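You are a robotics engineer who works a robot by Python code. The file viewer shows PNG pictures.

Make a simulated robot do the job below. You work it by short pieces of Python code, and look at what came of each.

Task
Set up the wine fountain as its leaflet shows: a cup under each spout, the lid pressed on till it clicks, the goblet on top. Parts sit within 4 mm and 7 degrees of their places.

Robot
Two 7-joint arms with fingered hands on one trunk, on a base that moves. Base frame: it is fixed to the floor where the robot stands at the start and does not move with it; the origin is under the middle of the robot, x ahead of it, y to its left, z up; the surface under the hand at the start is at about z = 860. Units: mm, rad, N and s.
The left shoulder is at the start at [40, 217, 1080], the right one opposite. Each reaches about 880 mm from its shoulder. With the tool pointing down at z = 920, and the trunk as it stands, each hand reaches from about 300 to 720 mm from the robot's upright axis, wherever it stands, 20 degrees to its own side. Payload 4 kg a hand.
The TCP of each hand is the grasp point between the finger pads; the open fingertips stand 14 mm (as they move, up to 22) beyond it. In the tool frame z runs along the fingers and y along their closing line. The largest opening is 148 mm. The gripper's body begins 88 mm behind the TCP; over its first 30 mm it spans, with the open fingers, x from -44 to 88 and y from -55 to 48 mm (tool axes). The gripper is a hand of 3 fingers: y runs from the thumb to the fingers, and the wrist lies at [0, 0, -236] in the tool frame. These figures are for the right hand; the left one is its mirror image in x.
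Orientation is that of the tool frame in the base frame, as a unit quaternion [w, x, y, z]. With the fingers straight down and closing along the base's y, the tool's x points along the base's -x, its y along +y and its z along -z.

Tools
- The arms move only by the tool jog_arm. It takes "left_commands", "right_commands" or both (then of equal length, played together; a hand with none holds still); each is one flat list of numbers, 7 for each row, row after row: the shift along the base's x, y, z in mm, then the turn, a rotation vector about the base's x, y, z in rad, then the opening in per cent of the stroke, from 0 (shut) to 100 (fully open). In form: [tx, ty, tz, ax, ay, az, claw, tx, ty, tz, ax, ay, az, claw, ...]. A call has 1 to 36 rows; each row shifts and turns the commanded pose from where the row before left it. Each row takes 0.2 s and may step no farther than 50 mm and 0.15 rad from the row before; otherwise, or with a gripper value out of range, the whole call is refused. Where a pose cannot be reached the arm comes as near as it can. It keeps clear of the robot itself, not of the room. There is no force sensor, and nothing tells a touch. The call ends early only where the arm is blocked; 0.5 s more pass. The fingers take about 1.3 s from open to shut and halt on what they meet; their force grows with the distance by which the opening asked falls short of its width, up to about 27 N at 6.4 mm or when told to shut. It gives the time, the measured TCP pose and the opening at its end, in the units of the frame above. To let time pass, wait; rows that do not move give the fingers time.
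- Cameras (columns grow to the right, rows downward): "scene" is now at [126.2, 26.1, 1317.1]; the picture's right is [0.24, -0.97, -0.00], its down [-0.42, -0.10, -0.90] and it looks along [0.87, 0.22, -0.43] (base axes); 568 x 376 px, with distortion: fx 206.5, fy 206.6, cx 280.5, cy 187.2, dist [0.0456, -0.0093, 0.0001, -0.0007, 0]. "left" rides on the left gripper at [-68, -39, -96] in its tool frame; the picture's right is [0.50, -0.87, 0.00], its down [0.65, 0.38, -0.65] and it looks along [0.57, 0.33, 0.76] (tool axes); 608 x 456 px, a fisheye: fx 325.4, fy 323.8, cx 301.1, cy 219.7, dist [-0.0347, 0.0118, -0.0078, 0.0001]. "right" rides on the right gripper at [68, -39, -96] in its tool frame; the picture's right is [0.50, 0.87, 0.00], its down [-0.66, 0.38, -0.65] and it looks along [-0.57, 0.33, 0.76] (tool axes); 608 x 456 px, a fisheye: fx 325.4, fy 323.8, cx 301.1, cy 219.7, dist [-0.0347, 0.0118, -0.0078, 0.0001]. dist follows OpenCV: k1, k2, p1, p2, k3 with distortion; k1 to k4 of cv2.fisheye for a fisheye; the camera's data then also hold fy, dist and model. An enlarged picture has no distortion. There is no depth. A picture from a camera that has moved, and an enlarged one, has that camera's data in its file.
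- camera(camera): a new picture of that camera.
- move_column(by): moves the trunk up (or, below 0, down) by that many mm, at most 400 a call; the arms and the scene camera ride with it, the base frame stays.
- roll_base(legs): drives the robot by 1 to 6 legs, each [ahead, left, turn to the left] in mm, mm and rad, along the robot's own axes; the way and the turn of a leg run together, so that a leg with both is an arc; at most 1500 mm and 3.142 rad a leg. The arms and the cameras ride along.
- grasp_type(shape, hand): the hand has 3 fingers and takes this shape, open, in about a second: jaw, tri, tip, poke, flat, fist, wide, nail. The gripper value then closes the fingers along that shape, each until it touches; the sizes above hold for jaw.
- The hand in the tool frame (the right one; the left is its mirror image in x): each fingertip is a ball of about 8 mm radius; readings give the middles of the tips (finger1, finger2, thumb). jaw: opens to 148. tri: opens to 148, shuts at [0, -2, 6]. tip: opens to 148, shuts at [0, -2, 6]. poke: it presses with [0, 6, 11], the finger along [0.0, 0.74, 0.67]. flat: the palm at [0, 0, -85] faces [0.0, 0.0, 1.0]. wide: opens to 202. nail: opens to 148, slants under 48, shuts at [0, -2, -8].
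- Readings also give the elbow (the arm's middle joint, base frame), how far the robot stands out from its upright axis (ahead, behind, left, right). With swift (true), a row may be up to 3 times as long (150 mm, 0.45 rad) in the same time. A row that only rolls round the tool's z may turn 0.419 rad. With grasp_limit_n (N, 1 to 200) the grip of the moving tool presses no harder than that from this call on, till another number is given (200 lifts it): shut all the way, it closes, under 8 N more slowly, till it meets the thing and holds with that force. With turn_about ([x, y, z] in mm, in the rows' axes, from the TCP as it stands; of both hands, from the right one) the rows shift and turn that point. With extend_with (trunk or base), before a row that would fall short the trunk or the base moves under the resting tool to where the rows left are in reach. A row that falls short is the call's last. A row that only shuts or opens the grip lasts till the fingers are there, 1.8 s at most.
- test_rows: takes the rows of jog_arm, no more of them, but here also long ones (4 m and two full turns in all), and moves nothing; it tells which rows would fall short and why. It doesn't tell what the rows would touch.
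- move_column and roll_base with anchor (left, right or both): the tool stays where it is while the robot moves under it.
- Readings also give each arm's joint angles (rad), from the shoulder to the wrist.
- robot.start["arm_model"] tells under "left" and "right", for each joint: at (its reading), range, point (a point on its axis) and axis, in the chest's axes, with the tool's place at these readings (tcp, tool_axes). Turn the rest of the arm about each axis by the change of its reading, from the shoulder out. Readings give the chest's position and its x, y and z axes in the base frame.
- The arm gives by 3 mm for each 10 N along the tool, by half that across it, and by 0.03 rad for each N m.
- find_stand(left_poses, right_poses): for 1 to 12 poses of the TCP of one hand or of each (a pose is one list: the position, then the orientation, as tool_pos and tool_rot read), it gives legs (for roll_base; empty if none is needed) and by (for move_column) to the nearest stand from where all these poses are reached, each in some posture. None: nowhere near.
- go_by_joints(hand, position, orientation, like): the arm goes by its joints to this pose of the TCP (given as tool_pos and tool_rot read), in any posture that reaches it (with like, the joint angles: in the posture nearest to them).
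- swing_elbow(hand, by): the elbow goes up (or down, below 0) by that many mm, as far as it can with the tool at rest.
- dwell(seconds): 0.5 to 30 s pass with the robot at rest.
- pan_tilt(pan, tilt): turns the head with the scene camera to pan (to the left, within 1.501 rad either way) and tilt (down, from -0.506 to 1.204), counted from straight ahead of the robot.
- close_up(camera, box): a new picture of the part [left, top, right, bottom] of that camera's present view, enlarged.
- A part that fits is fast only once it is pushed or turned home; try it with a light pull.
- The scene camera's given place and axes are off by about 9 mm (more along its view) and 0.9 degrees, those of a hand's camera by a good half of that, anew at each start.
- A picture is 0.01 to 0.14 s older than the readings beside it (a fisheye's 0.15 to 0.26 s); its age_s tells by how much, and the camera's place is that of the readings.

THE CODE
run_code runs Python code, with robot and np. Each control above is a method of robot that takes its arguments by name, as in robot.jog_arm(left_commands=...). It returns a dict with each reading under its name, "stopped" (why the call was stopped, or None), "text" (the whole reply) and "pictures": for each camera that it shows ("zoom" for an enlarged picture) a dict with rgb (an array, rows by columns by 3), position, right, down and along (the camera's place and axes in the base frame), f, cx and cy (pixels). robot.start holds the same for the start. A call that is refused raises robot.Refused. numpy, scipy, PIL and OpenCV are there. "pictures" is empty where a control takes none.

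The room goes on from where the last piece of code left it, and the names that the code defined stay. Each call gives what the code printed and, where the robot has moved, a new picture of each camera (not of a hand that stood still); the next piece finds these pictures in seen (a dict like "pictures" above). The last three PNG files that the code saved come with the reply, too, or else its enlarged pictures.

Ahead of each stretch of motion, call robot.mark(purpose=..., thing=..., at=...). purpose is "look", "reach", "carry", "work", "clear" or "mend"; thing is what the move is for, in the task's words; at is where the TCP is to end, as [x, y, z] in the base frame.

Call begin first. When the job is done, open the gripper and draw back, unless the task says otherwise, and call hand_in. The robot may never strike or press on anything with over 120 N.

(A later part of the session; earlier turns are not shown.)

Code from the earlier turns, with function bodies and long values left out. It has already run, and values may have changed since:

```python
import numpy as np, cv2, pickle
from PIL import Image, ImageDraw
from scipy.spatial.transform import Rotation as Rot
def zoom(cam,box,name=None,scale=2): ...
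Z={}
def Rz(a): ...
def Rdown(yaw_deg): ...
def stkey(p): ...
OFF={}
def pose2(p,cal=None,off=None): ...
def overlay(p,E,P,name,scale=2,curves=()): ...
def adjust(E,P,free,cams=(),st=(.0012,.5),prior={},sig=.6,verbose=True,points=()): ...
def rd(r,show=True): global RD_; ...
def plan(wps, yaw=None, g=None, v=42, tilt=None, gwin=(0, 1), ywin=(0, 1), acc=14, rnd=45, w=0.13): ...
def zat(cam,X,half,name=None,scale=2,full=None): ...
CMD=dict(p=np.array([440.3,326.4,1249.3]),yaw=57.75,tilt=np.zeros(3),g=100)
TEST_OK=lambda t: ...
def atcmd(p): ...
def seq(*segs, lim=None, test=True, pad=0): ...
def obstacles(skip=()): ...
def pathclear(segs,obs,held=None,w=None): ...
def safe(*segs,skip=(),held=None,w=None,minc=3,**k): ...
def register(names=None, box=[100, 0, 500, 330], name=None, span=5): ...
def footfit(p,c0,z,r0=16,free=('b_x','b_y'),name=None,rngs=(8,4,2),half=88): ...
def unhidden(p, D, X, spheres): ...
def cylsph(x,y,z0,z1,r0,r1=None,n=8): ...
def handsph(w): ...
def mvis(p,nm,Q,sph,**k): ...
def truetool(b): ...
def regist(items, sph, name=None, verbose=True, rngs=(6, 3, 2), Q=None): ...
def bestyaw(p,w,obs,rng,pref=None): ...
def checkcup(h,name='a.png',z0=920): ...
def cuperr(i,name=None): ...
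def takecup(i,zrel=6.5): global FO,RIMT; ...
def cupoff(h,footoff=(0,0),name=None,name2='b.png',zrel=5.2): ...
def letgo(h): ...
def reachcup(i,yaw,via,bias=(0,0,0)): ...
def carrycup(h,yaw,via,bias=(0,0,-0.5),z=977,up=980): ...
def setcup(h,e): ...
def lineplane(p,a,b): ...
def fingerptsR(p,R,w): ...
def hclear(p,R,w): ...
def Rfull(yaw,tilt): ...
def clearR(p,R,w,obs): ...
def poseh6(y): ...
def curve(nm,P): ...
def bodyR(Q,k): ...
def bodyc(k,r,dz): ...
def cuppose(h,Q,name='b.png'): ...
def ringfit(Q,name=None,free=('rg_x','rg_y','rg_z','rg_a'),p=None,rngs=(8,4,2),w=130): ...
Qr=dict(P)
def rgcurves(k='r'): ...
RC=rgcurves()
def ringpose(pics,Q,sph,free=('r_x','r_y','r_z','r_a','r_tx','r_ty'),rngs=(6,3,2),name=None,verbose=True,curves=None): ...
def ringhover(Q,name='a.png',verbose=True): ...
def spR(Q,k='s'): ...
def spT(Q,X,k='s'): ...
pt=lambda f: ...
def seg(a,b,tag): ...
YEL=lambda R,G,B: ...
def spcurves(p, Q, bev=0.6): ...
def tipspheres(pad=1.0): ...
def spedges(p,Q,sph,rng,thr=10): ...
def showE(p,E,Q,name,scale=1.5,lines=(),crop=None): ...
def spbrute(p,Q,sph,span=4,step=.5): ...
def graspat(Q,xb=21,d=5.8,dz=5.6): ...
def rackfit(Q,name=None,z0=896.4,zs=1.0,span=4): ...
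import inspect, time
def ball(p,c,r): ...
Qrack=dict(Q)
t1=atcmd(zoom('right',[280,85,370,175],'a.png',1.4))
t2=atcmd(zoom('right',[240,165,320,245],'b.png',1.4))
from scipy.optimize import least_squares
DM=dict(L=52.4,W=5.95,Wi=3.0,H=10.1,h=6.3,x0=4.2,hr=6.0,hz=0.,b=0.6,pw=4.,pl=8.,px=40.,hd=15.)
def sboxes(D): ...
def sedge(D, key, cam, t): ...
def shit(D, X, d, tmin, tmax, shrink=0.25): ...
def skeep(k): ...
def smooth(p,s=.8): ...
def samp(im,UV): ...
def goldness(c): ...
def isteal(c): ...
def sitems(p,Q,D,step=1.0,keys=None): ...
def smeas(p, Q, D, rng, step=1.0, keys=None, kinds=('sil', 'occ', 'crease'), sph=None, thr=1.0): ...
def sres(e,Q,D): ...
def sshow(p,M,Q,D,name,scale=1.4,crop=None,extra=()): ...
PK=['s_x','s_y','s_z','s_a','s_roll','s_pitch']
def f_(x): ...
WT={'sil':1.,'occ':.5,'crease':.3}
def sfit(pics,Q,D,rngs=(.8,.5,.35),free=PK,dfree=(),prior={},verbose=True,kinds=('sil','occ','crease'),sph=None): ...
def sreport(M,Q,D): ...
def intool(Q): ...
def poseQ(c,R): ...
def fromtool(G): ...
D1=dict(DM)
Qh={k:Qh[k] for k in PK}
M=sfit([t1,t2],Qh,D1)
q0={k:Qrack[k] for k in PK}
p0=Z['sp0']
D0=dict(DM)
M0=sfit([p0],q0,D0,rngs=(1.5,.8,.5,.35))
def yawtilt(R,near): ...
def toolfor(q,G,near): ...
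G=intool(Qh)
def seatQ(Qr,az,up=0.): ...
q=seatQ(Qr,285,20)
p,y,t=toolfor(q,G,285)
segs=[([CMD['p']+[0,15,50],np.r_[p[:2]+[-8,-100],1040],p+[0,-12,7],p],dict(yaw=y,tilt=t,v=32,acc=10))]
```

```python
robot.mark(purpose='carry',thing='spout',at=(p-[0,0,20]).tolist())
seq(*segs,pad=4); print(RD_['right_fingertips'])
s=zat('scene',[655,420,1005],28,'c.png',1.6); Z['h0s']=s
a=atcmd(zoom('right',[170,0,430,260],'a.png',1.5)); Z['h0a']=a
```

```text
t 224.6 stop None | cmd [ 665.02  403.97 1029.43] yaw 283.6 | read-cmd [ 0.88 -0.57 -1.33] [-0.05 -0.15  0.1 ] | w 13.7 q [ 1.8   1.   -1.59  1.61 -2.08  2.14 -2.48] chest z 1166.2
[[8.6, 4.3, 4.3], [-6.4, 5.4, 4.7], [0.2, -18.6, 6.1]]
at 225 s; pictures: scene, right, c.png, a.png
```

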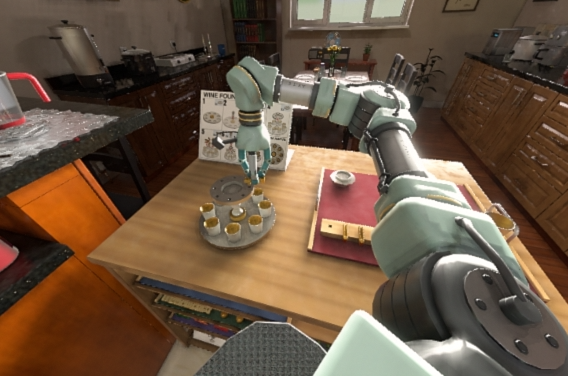

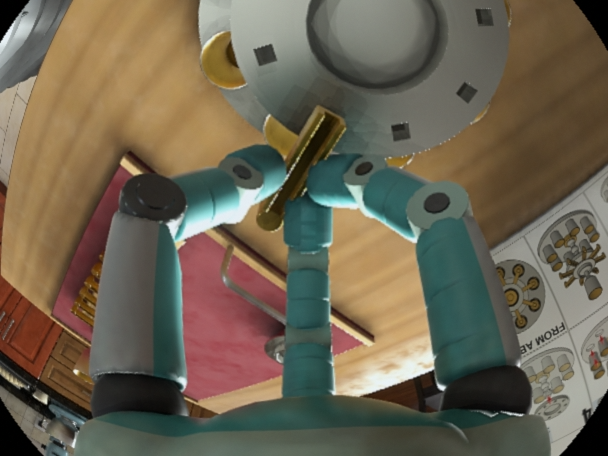

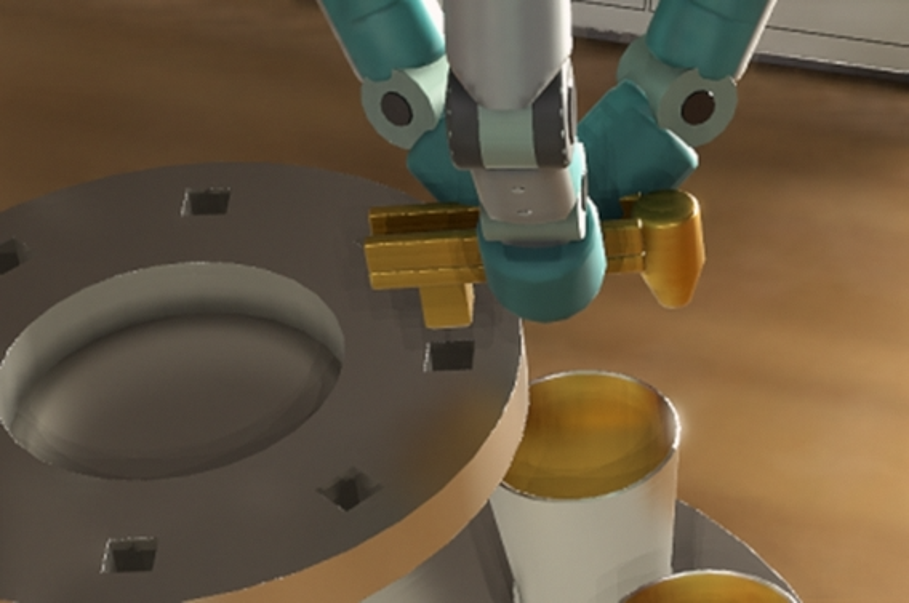

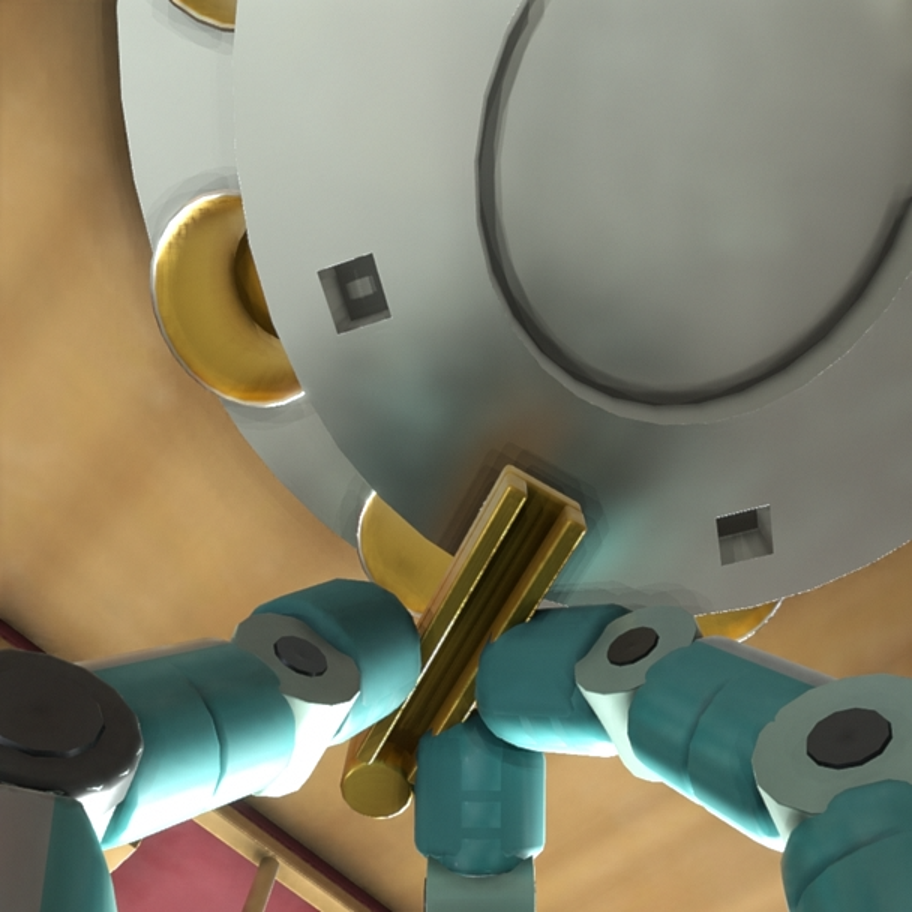

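```python
def spsph(q): return np.array([np.r_[spT(q,[x,0,z]),r] for x in np.arange(-2,53,4.) for z,r in((-4,8.),(-8,7.))]+[np.r_[spT(q,[x,0,-16]),7] for x in(0,40)])
PLACED=[]
def regring(pics,Qr,q,rngs=(7,4,2),verbose=True):
    sph=np.concatenate([tipspheres(2.),spsph(q)]+[spsph(x) for x in PLACED])
    for rg in rngs:
        E=[(p,nm,mvis(p,nm,Qr,sph,rng=min(rg,5) if nm[2]=='h' else rg,n=(32 if p['cam']=='right' else 16) if nm[2]=='h' else 160,thr=3)) for p in pics for nm in RC]; E=[e for e in E if len(e[2])]
        adjust(E,Qr,[],st=(.003,2.),verbose=verbose and rg==rngs[-1])
    return E
def hoverpics():
    w=atcmd(zoom('right',[200,0,520,190])); n=atcmd(zoom('right',[235,90,375,245])); s=zat('scene',[645,455,1002],48); return w,n,s
w,n,s=hoverpics(); q=fromtool(G)
OFF[stkey(w)]=np.r_[0,0,0,np.array(RD_['right_tool_pos'])-CMD['p']]
print(OFF.get(stkey(s)))
E=regring([w,s],Qr,q); overlay(w,E,Qr,'a.png',1.6); overlay(s,E,Qr,'b.png',1.7)
pt_,Rt=truetool(w); print('true-cmd',pt_-CMD['p'],np.degrees(Rot.from_matrix(Rt@CMD['R'].T).as_rotvec()))
q=poseQ(pt_+Rt@G[0],Rt@G[1]); D1=dict(DM,pl=10.,hd=12)
sshow(s,[],q,D1,'c.png',3.5,crop=(700,250,1750,950));
```

```text
None
n 786 med px 0.23 out 0.02

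true-cmd [ 0.9  -1.92 -1.04] [ 0.03 -0.2  -0.02]
at 225 s; pictures: a.png, b.png, c.png
```

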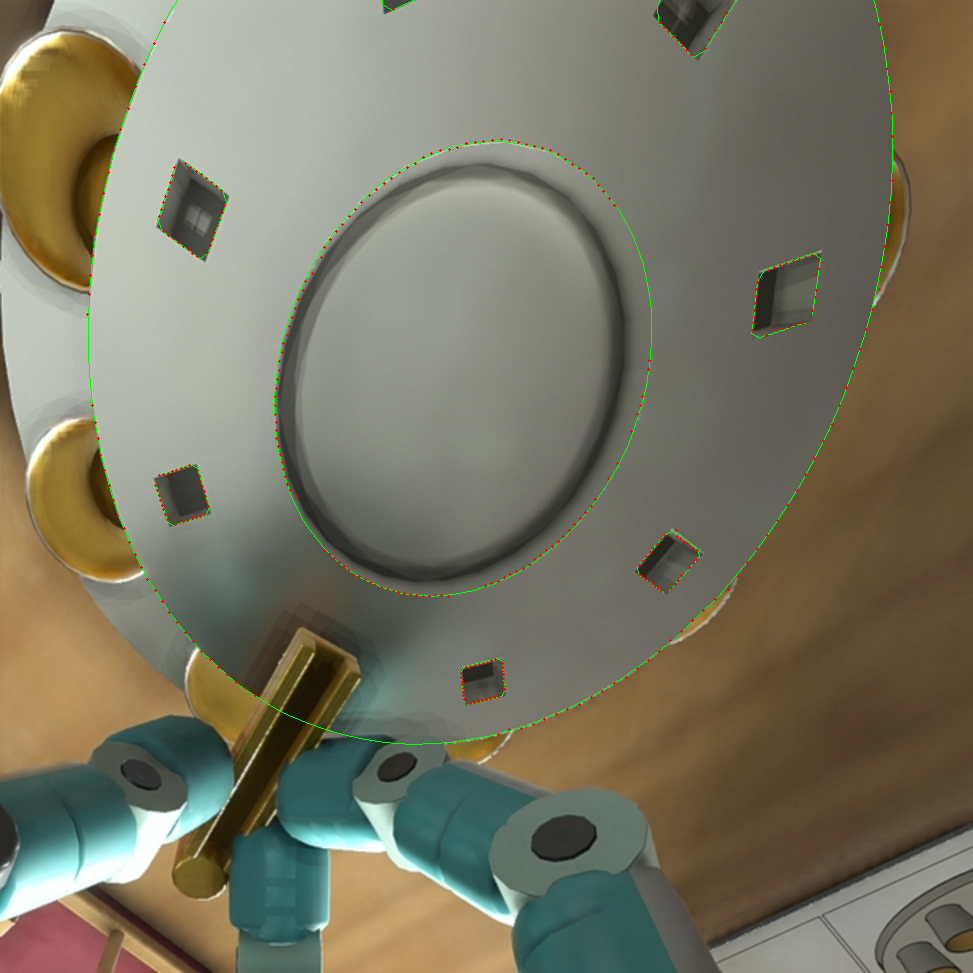

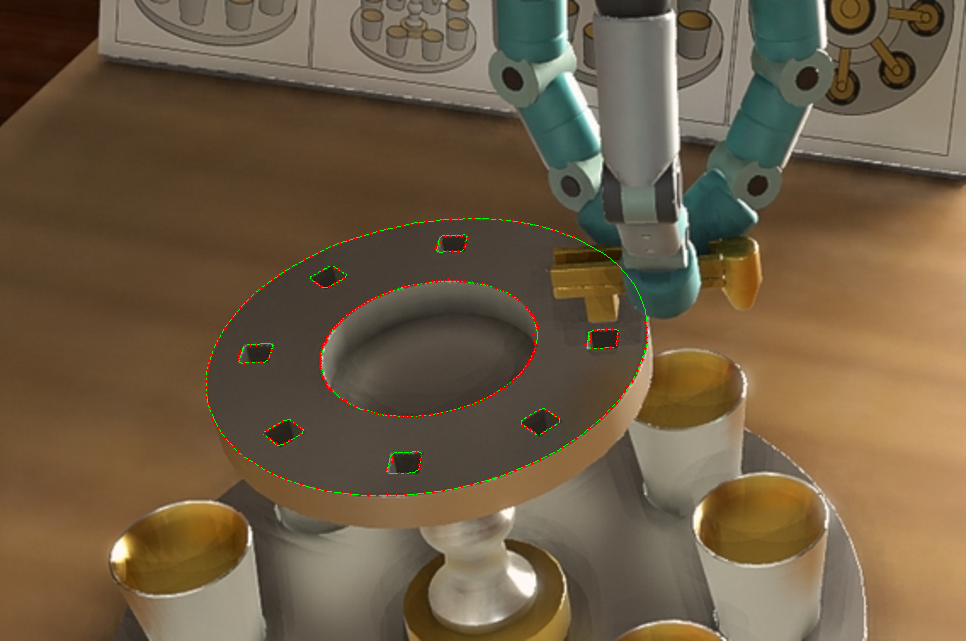

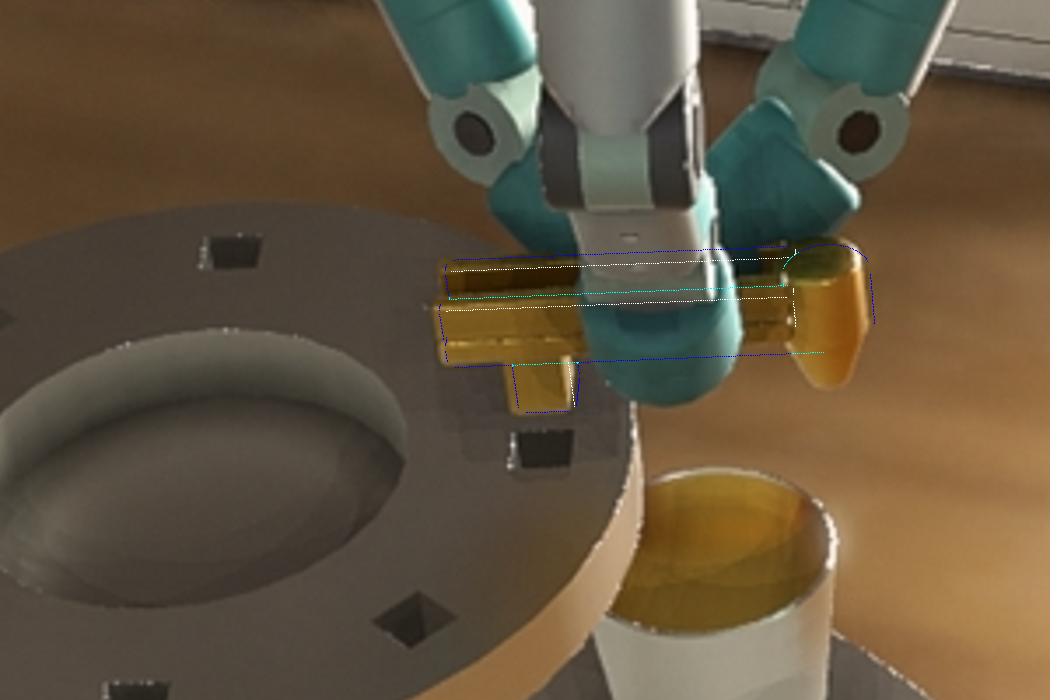

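```python
D1=dict(DM,pl=10.,hd=11.); s2=zat('scene',[658,408,1015],24)
M=sfit([n,s,s2],q,D1,rngs=(1.2,.8,.5),sph=tipspheres(1.5)); 
M=sfit([n,s,s2],q,D1,rngs=(.6,.5,.4),dfree=('L','W','H','pw','pl','px','hr','hz','x0','Wi'),sph=tipspheres(1.5)); sreport(M,q,D1)
sshow(s2,M,q,D1,'c.png',2.2,crop=(200,150,1150,750)); sshow(n,M,q,D1,'a.png',1.6)
print(intool(q)[0],G[0]); q1=seatQ(Qr,285,0); print({k:round(q1[k],3) for k in q1})
```

```text
Traceback (most recent call last):
  File "code113", line 2, in <module>
    M=sfit([n,s,s2],q,D1,rngs=(1.2,.8,.5),sph=tipspheres(1.5));
  File "code108", line 5, in sfit
    M=[e for p in pics for e in smeas(p,Q,D,rg,kinds=kinds,sph=sph)]
                                ~~~~~^^^^^^^^^^^^^^^^^^^^^^^^^^^^^^
  File "code107", line 78, in smeas
    if sph is not None: ok&=unhidden(p,spT(Q,sedge(D,e['key'],e['cam'],e['t'])[0]),sph)
                            ~~~~~~~~^^^^^^^^^^^^^^^^^^^^^^^^^^^^^^^^^^^^^^^^^^^^^^^^^^^
TypeError: unhidden() missing 1 required positional argument: 'spheres'
at 225 s; pictures: 593_zoom.png
```

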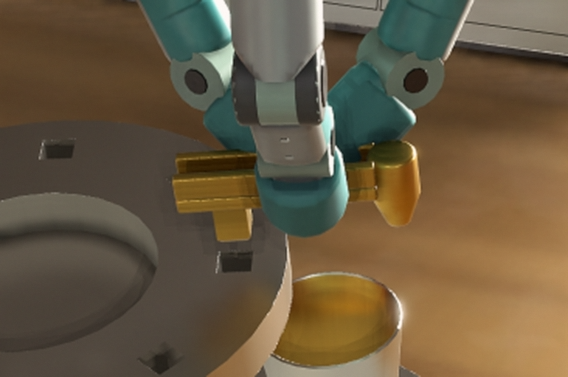

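```python
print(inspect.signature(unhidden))
_unh=unhidden
def sphfree(p,X,sph):
    C=pose2(p)[1]; d=C-X; L=np.linalg.norm(d,axis=1); d=d/L[:,None]; v=sph[None,:,:3]-X[:,None]; t=(v*d[:,None]).sum(2)
    dist=np.linalg.norm(v-t[...,None]*d[:,None],axis=2); return ~((dist<sph[None,:,3])&(t>0)&(t<L[:,None]-30)).any(1)
src=inspect.getsource(smeas).replace('unhidden(','sphfree('); exec(src)
M=sfit([n,s,s2],q,D1,rngs=(1.2,.8,.5),sph=tipspheres(1.5)); 
M=sfit([n,s,s2],q,D1,rngs=(.6,.5,.4),dfree=('L','W','H','pw','pl','px','hr','hz','x0','Wi'),sph=tipspheres(1.5)); sreport(M,q,D1)
sshow(s2,M,q,D1,'c.png',2.2,crop=(200,150,1150,750)); sshow(n,M,q,D1,'a.png',1.6)
print(intool(q)[0],G[0]); q1=seatQ(Qr,285,0); print({k:round(q1[k],3) for k in q1})
```

```text
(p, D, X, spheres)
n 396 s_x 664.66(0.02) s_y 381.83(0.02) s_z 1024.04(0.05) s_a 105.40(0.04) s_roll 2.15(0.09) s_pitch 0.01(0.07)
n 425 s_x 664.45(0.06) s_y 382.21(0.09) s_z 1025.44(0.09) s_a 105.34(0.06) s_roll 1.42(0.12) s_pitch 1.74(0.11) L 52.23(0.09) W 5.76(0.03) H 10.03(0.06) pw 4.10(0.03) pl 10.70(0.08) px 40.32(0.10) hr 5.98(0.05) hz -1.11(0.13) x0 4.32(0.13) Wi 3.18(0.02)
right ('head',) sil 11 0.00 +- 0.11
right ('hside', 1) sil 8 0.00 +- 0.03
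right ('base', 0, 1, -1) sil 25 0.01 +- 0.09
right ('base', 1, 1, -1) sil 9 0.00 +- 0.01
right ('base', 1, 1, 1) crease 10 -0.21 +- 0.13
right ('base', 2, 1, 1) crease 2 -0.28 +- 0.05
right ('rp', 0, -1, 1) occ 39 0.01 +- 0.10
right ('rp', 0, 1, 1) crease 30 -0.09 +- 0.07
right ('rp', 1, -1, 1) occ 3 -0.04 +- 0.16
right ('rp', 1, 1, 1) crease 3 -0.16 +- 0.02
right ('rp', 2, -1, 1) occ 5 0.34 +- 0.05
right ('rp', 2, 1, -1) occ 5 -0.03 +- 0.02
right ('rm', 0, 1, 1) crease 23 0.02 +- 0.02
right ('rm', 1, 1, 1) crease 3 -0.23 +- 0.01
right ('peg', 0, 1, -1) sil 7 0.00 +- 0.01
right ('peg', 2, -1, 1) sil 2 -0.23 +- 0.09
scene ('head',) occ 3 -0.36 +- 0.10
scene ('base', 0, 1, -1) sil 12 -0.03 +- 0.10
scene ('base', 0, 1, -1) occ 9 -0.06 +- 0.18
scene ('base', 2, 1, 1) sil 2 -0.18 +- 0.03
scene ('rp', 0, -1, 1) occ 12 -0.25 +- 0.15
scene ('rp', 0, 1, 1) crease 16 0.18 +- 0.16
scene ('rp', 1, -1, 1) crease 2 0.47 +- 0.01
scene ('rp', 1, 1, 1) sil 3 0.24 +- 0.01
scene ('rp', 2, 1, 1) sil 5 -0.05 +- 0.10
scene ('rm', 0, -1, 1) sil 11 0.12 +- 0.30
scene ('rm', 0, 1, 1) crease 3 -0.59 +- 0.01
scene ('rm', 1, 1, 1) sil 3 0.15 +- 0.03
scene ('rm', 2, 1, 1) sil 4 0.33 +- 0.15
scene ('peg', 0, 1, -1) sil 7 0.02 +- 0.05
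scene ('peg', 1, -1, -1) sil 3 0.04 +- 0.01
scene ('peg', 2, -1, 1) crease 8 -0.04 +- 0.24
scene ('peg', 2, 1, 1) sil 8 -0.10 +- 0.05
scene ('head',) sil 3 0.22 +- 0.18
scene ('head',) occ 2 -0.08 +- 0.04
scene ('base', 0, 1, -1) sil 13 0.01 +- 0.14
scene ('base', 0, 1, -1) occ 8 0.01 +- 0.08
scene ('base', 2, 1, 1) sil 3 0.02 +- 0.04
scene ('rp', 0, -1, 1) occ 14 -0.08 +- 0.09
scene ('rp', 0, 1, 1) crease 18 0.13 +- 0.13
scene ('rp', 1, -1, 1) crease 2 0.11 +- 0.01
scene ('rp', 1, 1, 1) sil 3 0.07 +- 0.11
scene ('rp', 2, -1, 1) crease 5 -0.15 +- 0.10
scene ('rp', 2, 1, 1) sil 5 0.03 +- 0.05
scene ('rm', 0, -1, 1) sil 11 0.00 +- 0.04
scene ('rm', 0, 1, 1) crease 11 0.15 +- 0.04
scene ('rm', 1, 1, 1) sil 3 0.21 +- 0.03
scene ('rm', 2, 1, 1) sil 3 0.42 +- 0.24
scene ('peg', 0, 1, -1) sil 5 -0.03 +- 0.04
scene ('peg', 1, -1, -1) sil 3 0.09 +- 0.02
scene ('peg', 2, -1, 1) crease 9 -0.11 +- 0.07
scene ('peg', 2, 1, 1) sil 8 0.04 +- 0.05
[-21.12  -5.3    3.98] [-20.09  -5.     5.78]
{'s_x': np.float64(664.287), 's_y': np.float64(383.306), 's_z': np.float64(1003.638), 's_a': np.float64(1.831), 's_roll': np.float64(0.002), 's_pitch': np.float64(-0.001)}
at 225 s; pictures: c.png, a.png
```

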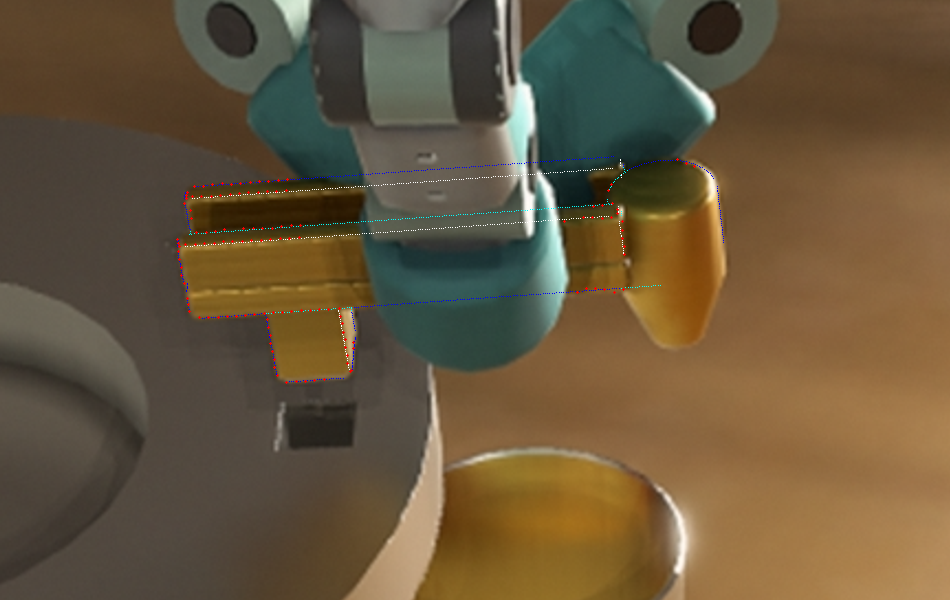

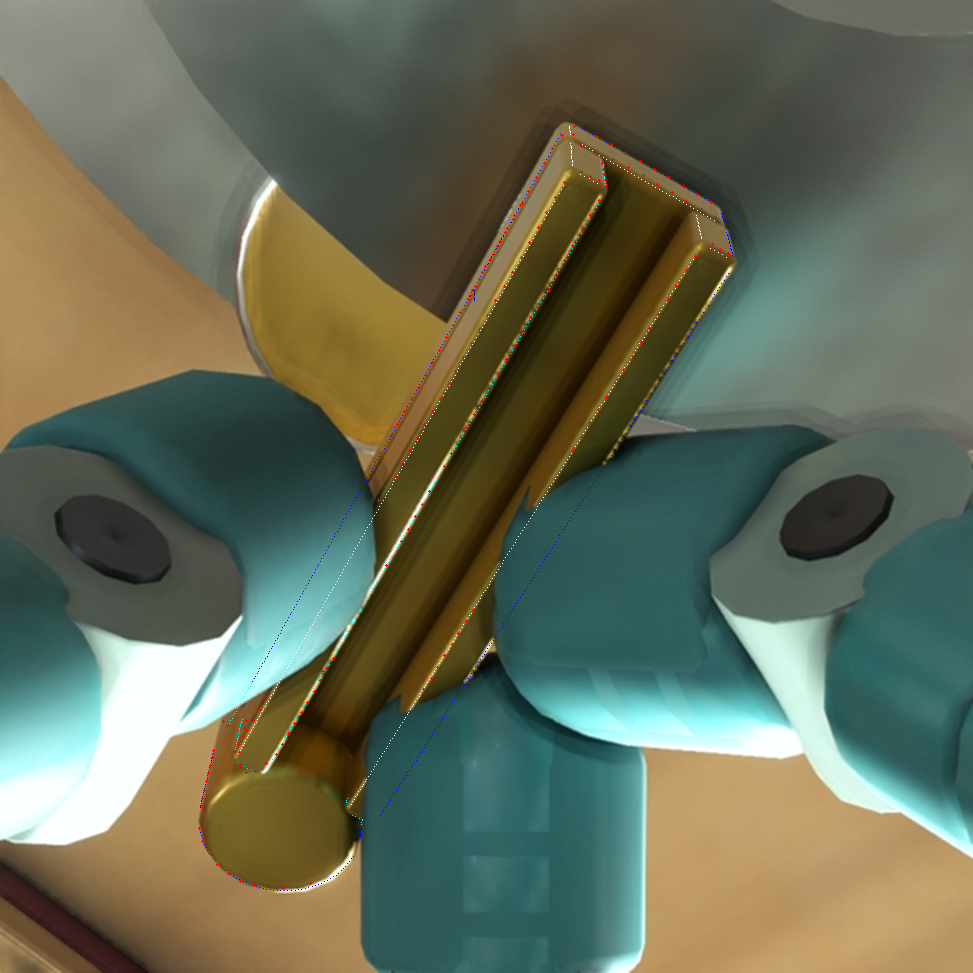

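```python
def isteal(c): return (c[...,1]-c[...,0]>.28*c[...,1]+5)&(c[...,2]-c[...,0]>.25*c[...,2])
def restation(p,ref): return dict({k:v for k,v in p.items() if k in('rgb','f','cx','cy','cam')},**{k:ref[k] for k in('position','right','down','along')})
n1=atcmd(zoom('right',[280,85,370,175])); n2=atcmd(zoom('right',[240,165,320,245]))
u1,u2=restation(t1,n),restation(t2,n)
sph=tipspheres(1.5)
for pics in ([n1,n2,s,s2],[u1,u2,s,s2],[n1,n2,u1,u2,s,s2]):
    qq=dict(q); DD=dict(D1); M=sfit(pics,qq,DD,rngs=(.5,.4,.35),dfree=('L','W','H','pw','pl','px','hr','hz','x0','Wi'),sph=sph)
    print('peg tip',spT(qq,[DD['px'],0,-DD['H']-DD['pl']]))
DD2=dict(DD); q2=dict(qq); M=sfit([n1,n2,u1,u2,s,s2],q2,DD2,rngs=(.4,.35),dfree=('L','W','H','pw','pl','px','hr','hz','x0','Wi','b'),sph=sph)
qq0=dict(q0); sfit([p0],qq0,dict(DD),rngs=(.8,.5,.35))
sshow(n1,M,q2,DD2,'a.png',1.5); sshow(s2,M,q2,DD2,'c.png',2.2,crop=(200,150,1150,750));
```

```text
n 448 s_x 664.33(0.05) s_y 382.39(0.07) s_z 1025.51(0.09) s_a 105.12(0.06) s_roll 1.47(0.12) s_pitch 1.93(0.11) L 52.04(0.07) W 5.76(0.01) H 10.03(0.05) pw 4.07(0.03) pl 10.73(0.08) px 40.21(0.08) hr 5.92(0.05) hz -0.90(0.10) x0 4.07(0.11) Wi 3.17(0.02)
peg tip [ 653.48  420.35 1003.42]
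n 438 s_x 664.39(0.04) s_y 383.07(0.08) s_z 1025.30(0.09) s_a 104.55(0.06) s_roll 2.46(0.13) s_pitch 2.15(0.11) L 51.19(0.08) W 5.85(0.01) H 10.09(0.05) pw 4.00(0.03) pl 10.65(0.08) px 39.69(0.10) hr 5.73(0.06) hz -0.34(0.11) x0 3.61(0.12) Wi 3.28(0.02)
peg tip [ 653.7   420.47 1003.11]
n 602 s_x 664.55(0.04) s_y 382.37(0.09) s_z 1025.36(0.08) s_a 105.31(0.05) s_roll 1.62(0.11) s_pitch 1.80(0.10) L 52.06(0.09) W 5.79(0.01) H 10.00(0.05) pw 4.08(0.03) pl 10.73(0.08) px 40.25(0.10) hr 6.11(0.04) hz -1.31(0.11) x0 4.27(0.11) Wi 3.17(0.02)
peg tip [ 653.51  420.38 1003.38]
n 595 s_x 664.58(0.04) s_y 382.34(0.09) s_z 1025.26(0.09) s_a 105.32(0.05) s_roll 1.83(0.13) s_pitch 1.78(0.11) L 52.01(0.09) W 5.73(0.03) H 9.82(0.08) pw 4.01(0.04) pl 10.68(0.08) px 40.28(0.10) hr 6.10(0.04) hz -1.43(0.12) x0 4.40(0.12) Wi 3.23(0.03) b 0.27(0.11)
n 268 s_x 605.37(0.04) s_y 177.80(0.03) s_z 899.22(0.10) s_a -1.88(0.06) s_roll 0.64(0.13) s_pitch 0.13(0.20)
at 225 s; pictures: a.png, c.png
```

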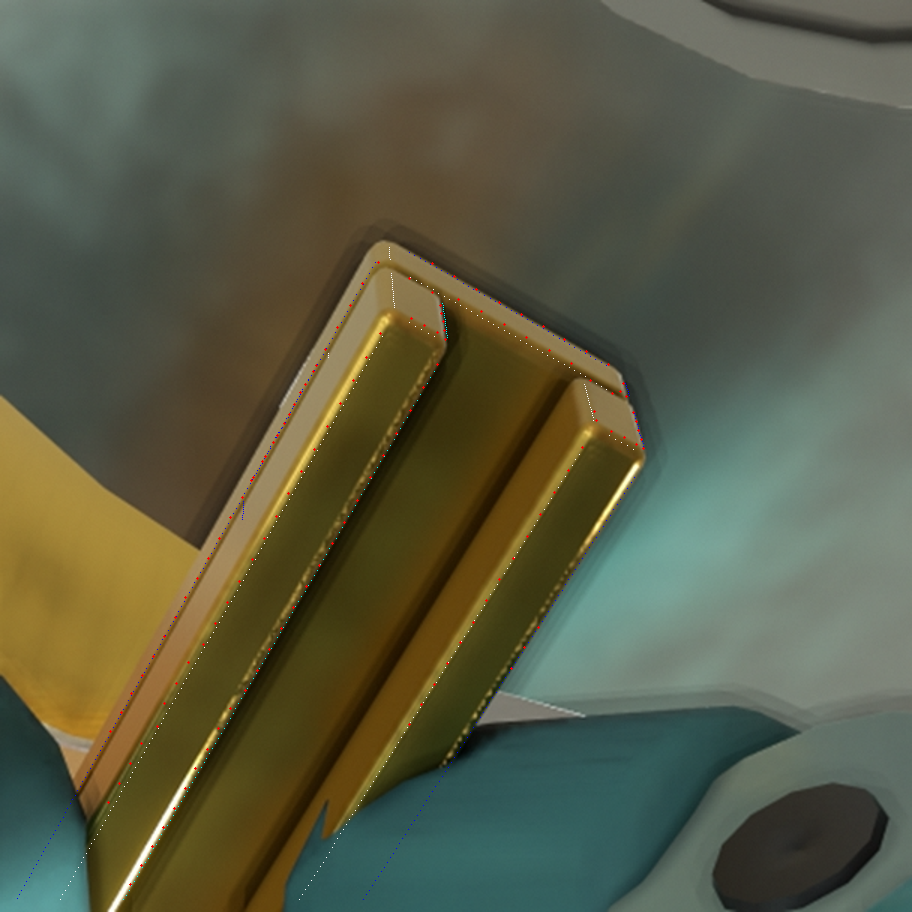

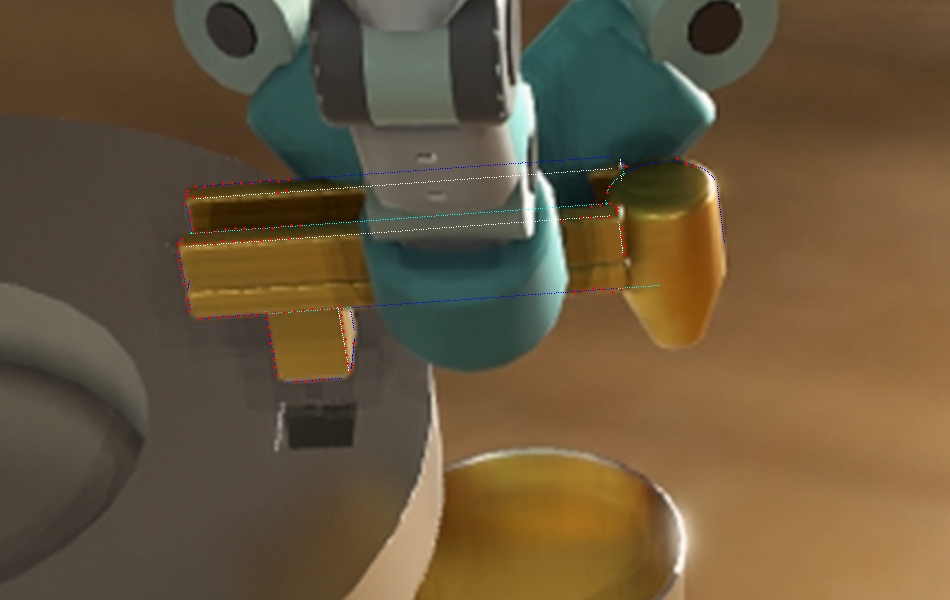

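```python
def smeas(p,Q,D,rng,step=1.0,keys=None,kinds=('sil','occ','crease'),sph=None,thr=1.):
    im=smooth(p); out=[]
    for e in sitems(p,Q,D,step,keys):
        if e['kind'] not in kinds: continue
        r=max(rng*e['ppm'],1.5); pad=max(2.,.3*e['ppm']); s=np.arange(-r-pad,r+pad+.01,.5); tg=e['nn'][:,::-1]*[1,-1]
        c=np.mean([samp(im,(e['uv']+k*tg*e['ppm'])[:,None]+s[None,:,None]*e['nn'][:,None]) for k in(-.3,-.15,0,.15,.3)],0)
        g=np.linalg.norm(np.gradient(np.sqrt(c+12)*18,.5,axis=1),axis=2); k=np.arange(len(g)); inr=np.abs(s)<=r
        pk=np.zeros_like(g,bool); pk[:,1:-1]=(g[:,1:-1]>=g[:,:-2])&(g[:,1:-1]>g[:,2:]); pk&=inr; sc=g*pk
        if e['kind']=='sil':
            good=pk&(sc>=.45*sc.max(1,keepdims=True)); i=len(s)-1-good[:,::-1].argmax(1); i=np.clip(i,1,len(s)-2)
            ok=(sc[k,i]>3*thr)&(goldness(c[k,np.maximum(i-int(2*pad),0)])>.12)
        else: i=np.clip(sc.argmax(1),1,len(s)-2); ok=sc[k,i]>3.5*thr
        ok&=~isteal(c).any(1)
        a,b_,c_=g[k,i-1],g[k,i],g[k,i+1]; o=s[i]+.5*np.clip(.5*(a-c_)/np.minimum(a-2*b_+c_,-1e-6),-1,1)
        if sph is not None: ok&=sphfree(p,spT(Q,sedge(D,e['key'],e['cam'],e['t'])[0]),sph)
        if ok.sum()>=2: out.append(dict(e,t=e['t'][ok],uv=(e['uv']+o[:,None]*e['nn'])[ok],nn=e['nn'][ok]))
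    return out
WT={'sil':1.,'occ':.4,'crease':.2}
for pics in ([n1,n2,s,s2],[u1,u2,s,s2]):
    qq=dict(q); DD=dict(D1,W=5.95); M=sfit(pics,qq,DD,rngs=(.6,.5,.4),dfree=('L','W','H','pw','pl','px','hr','hz','x0','Wi'),sph=sph)
    print('peg tip',spT(qq,[DD['px'],0,-DD['H']-DD['pl']]))
DN=dict(L=52.,W=5.95,Wi=3.1,H=10.,h=6.3,x0=4.1,hr=5.95,hz=-1.,b=0.5,pw=4.05,pl=10.8,px=40.,hd=11.)
for pics in ([n1,n2,s,s2],[u1,u2,s,s2],[n1,n2],[u1,u2],[n,s]):
    qq=dict(q); M=sfit(pics,qq,DN,rngs=(.6,.5,.4),sph=sph); print('peg tip',spT(qq,[40,0,-20.8]))
qq0=dict(q0); sfit([p0],qq0,DN,rngs=(.8,.5,.35))
q2=dict(q); M=sfit([n1,n2,s,s2],q2,DN,rngs=(.6,.5,.4),sph=sph); sreport([e for e in M if e['kind']=='sil'],q2,DN)
sshow(n1,M,q2,DN,'a.png',1.5); sshow(s2,M,q2,DN,'c.png',2.2,crop=(200,150,1150,750));
```

```text
n 536 s_x 664.58(0.03) s_y 382.25(0.06) s_z 1025.25(0.09) s_a 105.44(0.05) s_roll 3.12(0.13) s_pitch 1.57(0.11) L 52.22(0.06) W 5.98(0.01) H 9.87(0.05) pw 4.12(0.03) pl 10.53(0.07) px 40.19(0.07) hr 5.94(0.05) hz -0.66(0.10) x0 4.15(0.13) Wi 3.15(0.03)
peg tip [ 652.9   420.12 1003.8 ]
n 538 s_x 664.85(0.03) s_y 382.37(0.06) s_z 1025.15(0.09) s_a 104.76(0.05) s_roll 2.54(0.13) s_pitch 2.09(0.11) L 51.95(0.07) W 5.99(0.01) H 9.94(0.06) pw 4.08(0.03) pl 10.71(0.07) px 40.43(0.08) hr 5.86(0.05) hz -1.06(0.10) x0 4.25(0.12) Wi 3.28(0.03)
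peg tip [ 653.8   420.47 1003.06]
n 530 s_x 664.44(0.02) s_y 382.45(0.02) s_z 1025.57(0.04) s_a 105.42(0.03) s_roll 2.81(0.08) s_pitch 1.78(0.06)
peg tip [ 652.94  420.08 1003.56]
n 544 s_x 664.90(0.02) s_y 382.33(0.02) s_z 1024.82(0.04) s_a 105.00(0.04) s_roll 2.22(0.08) s_pitch 1.38(0.07)
peg tip [ 653.87  420.26 1003.08]
n 218 s_x 664.44(0.03) s_y 382.46(0.03) s_z 1025.56(0.08) s_a 105.34(0.06) s_roll 2.85(0.09) s_pitch 2.22(0.21)
peg tip [ 653.02  419.93 1003.26]
n 221 s_x 664.91(0.03) s_y 382.25(0.03) s_z 1024.75(0.08) s_a 105.17(0.06) s_roll 2.12(0.09) s_pitch 0.36(0.19)
peg tip [ 653.73  420.53 1003.71]
n 374 s_x 664.42(0.02) s_y 382.49(0.02) s_z 1025.65(0.05) s_a 105.45(0.03) s_roll 2.89(0.08) s_pitch 1.90(0.08)
peg tip [ 652.88  420.06 1003.56]
n 303 s_x 605.22(0.03) s_y 177.71(0.03) s_z 898.67(0.08) s_a -2.24(0.07) s_roll -0.39(0.12) s_pitch 2.25(0.24)
n 530 s_x 664.44(0.02) s_y 382.45(0.02) s_z 1025.57(0.04) s_a 105.42(0.03) s_roll 2.81(0.08) s_pitch 1.78(0.06)
right ('base', 0, 1, -1) sil 24 0.00 +- 0.02
right ('base', 1, 1, -1) sil 10 -0.02 +- 0.01
right ('base', 2, 1, -1) sil 3 -0.01 +- 0.01
right ('rm', 0, -1, 1) sil 5 0.03 +- 0.03
right ('rm', 2, 1, -1) sil 5 -0.03 +- 0.02
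right ('peg', 0, 1, -1) sil 7 0.00 +- 0.03
right ('peg', 2, -1, 1) sil 2 -0.04 +- 0.17
right ('head',) sil 10 -0.06 +- 0.08
right ('hside', 1) sil 8 0.03 +- 0.02
right ('rm', 0, -1, 1) sil 2 0.12 +- 0.06
scene ('head',) sil 7 -0.35 +- 0.27
scene ('hside', 1) sil 8 -0.21 +- 0.05
scene ('base', 0, 1, -1) sil 13 0.01 +- 0.08
scene ('base', 1, 1, 1) sil 2 -0.27 +- 0.12
scene ('base', 2, 1, 1) sil 3 -0.11 +- 0.04
scene ('rp', 1, 1, 1) sil 3 0.27 +- 0.00
scene ('rp', 2, 1, 1) sil 5 -0.01 +- 0.11
scene ('rm', 0, -1, 1) sil 11 0.18 +- 0.07
scene ('rm', 1, 1, 1) sil 3 0.15 +- 0.06
scene ('rm', 2, 1, 1) sil 4 0.46 +- 0.17
scene ('peg', 0, 1, -1) sil 7 0.20 +- 0.03
scene ('peg', 1, -1, -1) sil 7 0.05 +- 0.06
scene ('peg', 2, -1, -1) sil 2 -0.12 +- 0.09
scene ('peg', 2, 1, 1) sil 8 -0.21 +- 0.06
scene ('head',) sil 8 -0.16 +- 0.21
scene ('hside', 1) sil 8 -0.20 +- 0.03
scene ('base', 0, 1, -1) sil 13 0.08 +- 0.06
scene ('base', 1, 1, 1) sil 2 -0.13 +- 0.14
scene ('base', 2, 1, 1) sil 3 0.06 +- 0.01
scene ('rp', 1, 1, 1) sil 3 0.09 +- 0.04
scene ('rp', 2, 1, 1) sil 5 0.06 +- 0.03
scene ('rm', 0, -1, 1) sil 11 0.11 +- 0.04
scene ('rm', 1, 1, 1) sil 3 0.27 +- 0.04
scene ('peg', 0, 1, -1) sil 7 0.14 +- 0.04
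scene ('peg', 1, -1, -1) sil 7 0.11 +- 0.09
scene ('peg', 2, -1, -1) sil 2 -0.14 +- 0.05
scene ('peg', 2, 1, 1) sil 8 -0.06 +- 0.03
at 225 s; pictures: a.png, c.png
```

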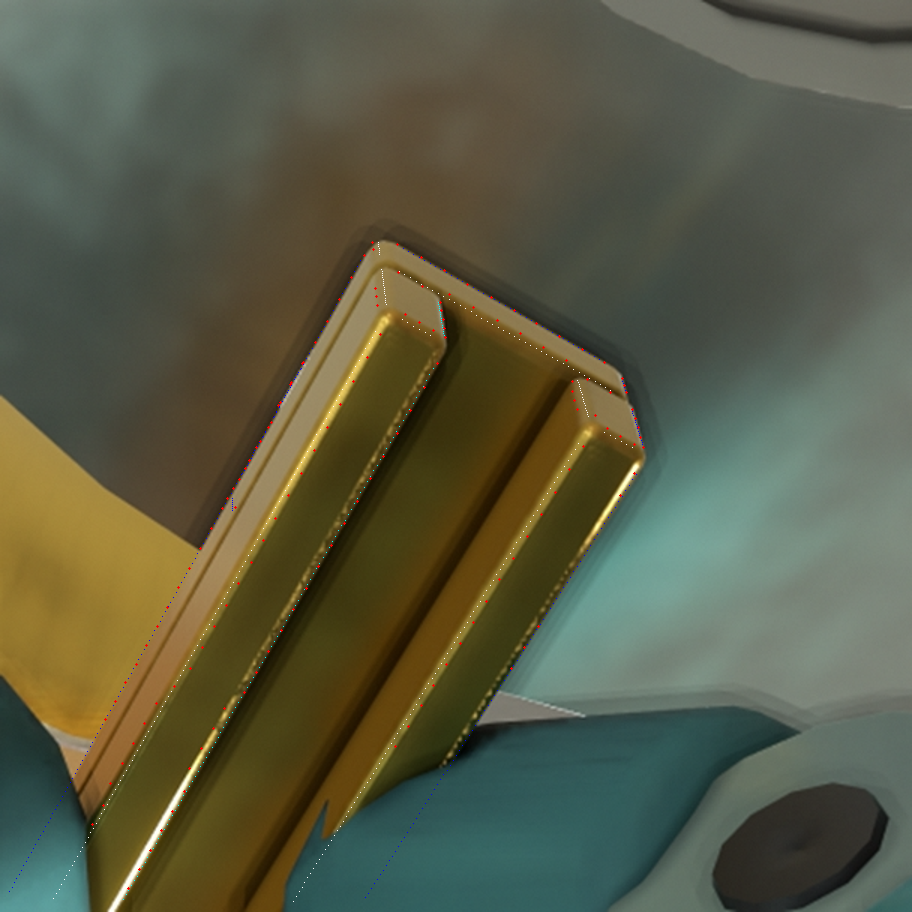

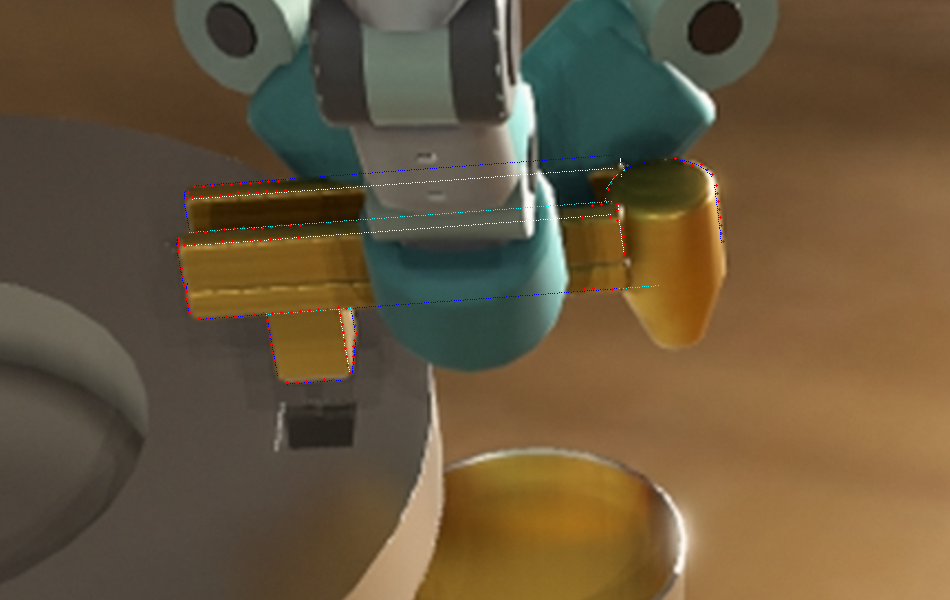

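```python
DM.update(DN); TIP=np.array([40,0,-20.8])
def holeframe(az):
    q=seatQ(Qr,az); return spT(q,[40,0,-10]),spR(q)
def pegQ(az,x,y,h,roll=-7.,pitch=7.,yaw=0.):
    c,R0=holeframe(az); Rt=Rot.from_euler('ZXY',[yaw,roll,pitch],degrees=True).as_matrix(); low=4*(abs(Rt[2,0])+abs(Rt[2,1]))
    R=R0@Rt; return poseQ(c+R0@[x,y,h+low]-R@TIP,R)
def pegstate(q,az):
    c,R0=holeframe(az); t=R0.T@(spT(q,TIP)-c); Rt=R0.T@spR(q); e=Rot.from_matrix(Rt).as_euler('ZXY',degrees=True); t[2]-=4*(abs(Rt[2,0])+abs(Rt[2,1]))
    print('peg x %.2f y %.2f h %.2f | roll %.1f pitch %.1f yaw %.1f'%(*t,e[1],e[2],e[0])); return np.r_[t,e[1],e[2],e[0]]
GT=None
def look(az,name='a.png',sname='c.png',rngs=(1.2,.8,.5,.4),usescene=True):
    global G,GT,q,HP
    w=atcmd(zoom('right',[200,0,520,190])); n1=atcmd(zoom('right',[280,85,370,175])); n2=atcmd(zoom('right',[240,165,320,245])); n=atcmd(zoom('right',[235,90,375,245]))
    s=zat('scene',[641,470,1000],52); q=fromtool(G); s2=zat('scene',spT(q,[28,0,-8]),24); HP=dict(w=w,n1=n1,n2=n2,n=n,s=s,s2=s2)
    OFF[stkey(w)]=np.r_[0,0,0,np.array(RD_['right_tool_pos'])-CMD['p']]
    HP['E']=regring([w,s],Qr,q); pt_,Rt=truetool(w); print('true-cmd',pt_-CMD['p'],np.degrees(Rot.from_matrix(Rt@CMD['R'].T).as_rotvec()))
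    q=poseQ(pt_+Rt@GT[0],Rt@GT[1]); print('if unslipped:',end=' '); pegstate(q,az)
    sph=np.concatenate([tipspheres(1.5)]+[spsph(x) for x in PLACED]); global RINGZ; RINGZ=Qr['r_z']
    M=sfit([n1,n2]+([s2] if usescene else []),q,DN,rngs=rngs,sph=sph,verbose=False); HP['M']=M; print('n',[sum(len(e['t']) for e in M if e['p'] is p and e['kind']=='sil') for p in(n1,n2,s2)],end=' '); st=pegstate(q,az)
    G=intool(q); GT=(Rt.T@(np.array([q['s_x'],q['s_y'],q['s_z']])-pt_),Rt.T@spR(q))
    im=Image.new('RGB',(1500,760)); im.paste(sshow(n,[],q,DN,None,1.25),(0,0)); im.paste(sshow(s2,M,q,DN,None,2.0,crop=(200,0,940,752)),(760,0)); im.save(name)
    return st
_sph0=sphfree; RINGZ=None
def sphfree(p,X,sph):
    ok=_sph0(p,X,sph)
    if RINGZ: ok&=X[:,2]>RINGZ+.8
    return ok
def pegseg(az,*st,v=3,acc=3,**k):
    p,y,t=toolfor(pegQ(az,*st),G,CMD['yaw']); return ([p],dict(yaw=y,tilt=t,v=v,acc=acc,**k))
q=q2; G=intool(q); pt_,Rt=truetool(w); GT=(Rt.T@(np.array([q['s_x'],q['s_y'],q['s_z']])-pt_),Rt.T@spR(q)); pegstate(q,285); print(GT[0],Rot.from_matrix(Rdown(180).T@Rdown(180)@np.diag([1,-1,-1])@GT[1]).as_euler('ZXY',degrees=True))
def pegrows(az,states,per=None):
    # rows along a list of peg states, interpolated in peg coordinates (the peg tip moves straight)
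    rows=[]; p0,R0=CMD['p'].copy(),CMD['R'].copy(); y=CMD['yaw']
    for st in states:
        p,y,t=toolfor(pegQ(az,*st),G,y); R=Rfull(y,t); rows+=[*(p-p0),*Rot.from_matrix(R@R0.T).as_rotvec(),float(CMD['g'])]; p0,R0=p,R
    return [float(x) for x in rows],dict(p=p0,yaw=y,tilt=t,R=R0)
def lerp(a,b,n): return [np.array(a,float)+(np.array(b,float)-a)*k/n for k in range(1,n+1)]
def pegmove(az,states,pad=2,test=True):
    rows,e=pegrows(az,states); rows+=[0,0,0,0,0,0,float(CMD['g'])]*pad
    t=robot.test_rows(right_commands=rows)['text']
    if not TEST_OK(t) or test=='only': print('TEST',t); return
    r=robot.jog_arm(right_commands=rows); CMD.update(e); return rd(r)
st=pegstate(q,285)
mid=[-3.5,-3.5,5.5,-7,7,0]
pegmove(285,lerp(st,mid,4)+lerp(mid,[-2.5,-2.5,2,-7,7,0],3))
st=look(285)
```

```text
peg x -1.54 y 1.52 h 9.65 | roll 2.7 pitch 1.9 yaw 0.5
[-18.77  -5.78   2.89] [ 1.8  -2.38  3.39]
peg x -1.54 y 1.52 h 9.65 | roll 2.7 pitch 1.9 yaw 0.5
t 226.5 stop None | cmd [ 663.86  405.11 1024.86] yaw 282.8 | read-cmd [ 0.54 -0.91 -0.66] [-0.26  0.06  0.12] | w 13.7 q [ 1.84  0.97 -1.66  1.74 -2.23  2.16 -2.35] chest z 1166.2
n 784 med px 0.22 out 0.02

true-cmd [ 0.32 -2.7  -0.73] [-0.15 -0.16 -0.07]
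if unslipped: peg x -3.09 y -1.59 h 1.99 | roll -6.9 pitch 7.2 yaw -0.0
n [60, 21, 65] peg x -3.17 y -1.64 h 1.86 | roll -7.0 pitch 7.4 yaw -0.1
at 227 s; pictures: scene, right, a.png
```

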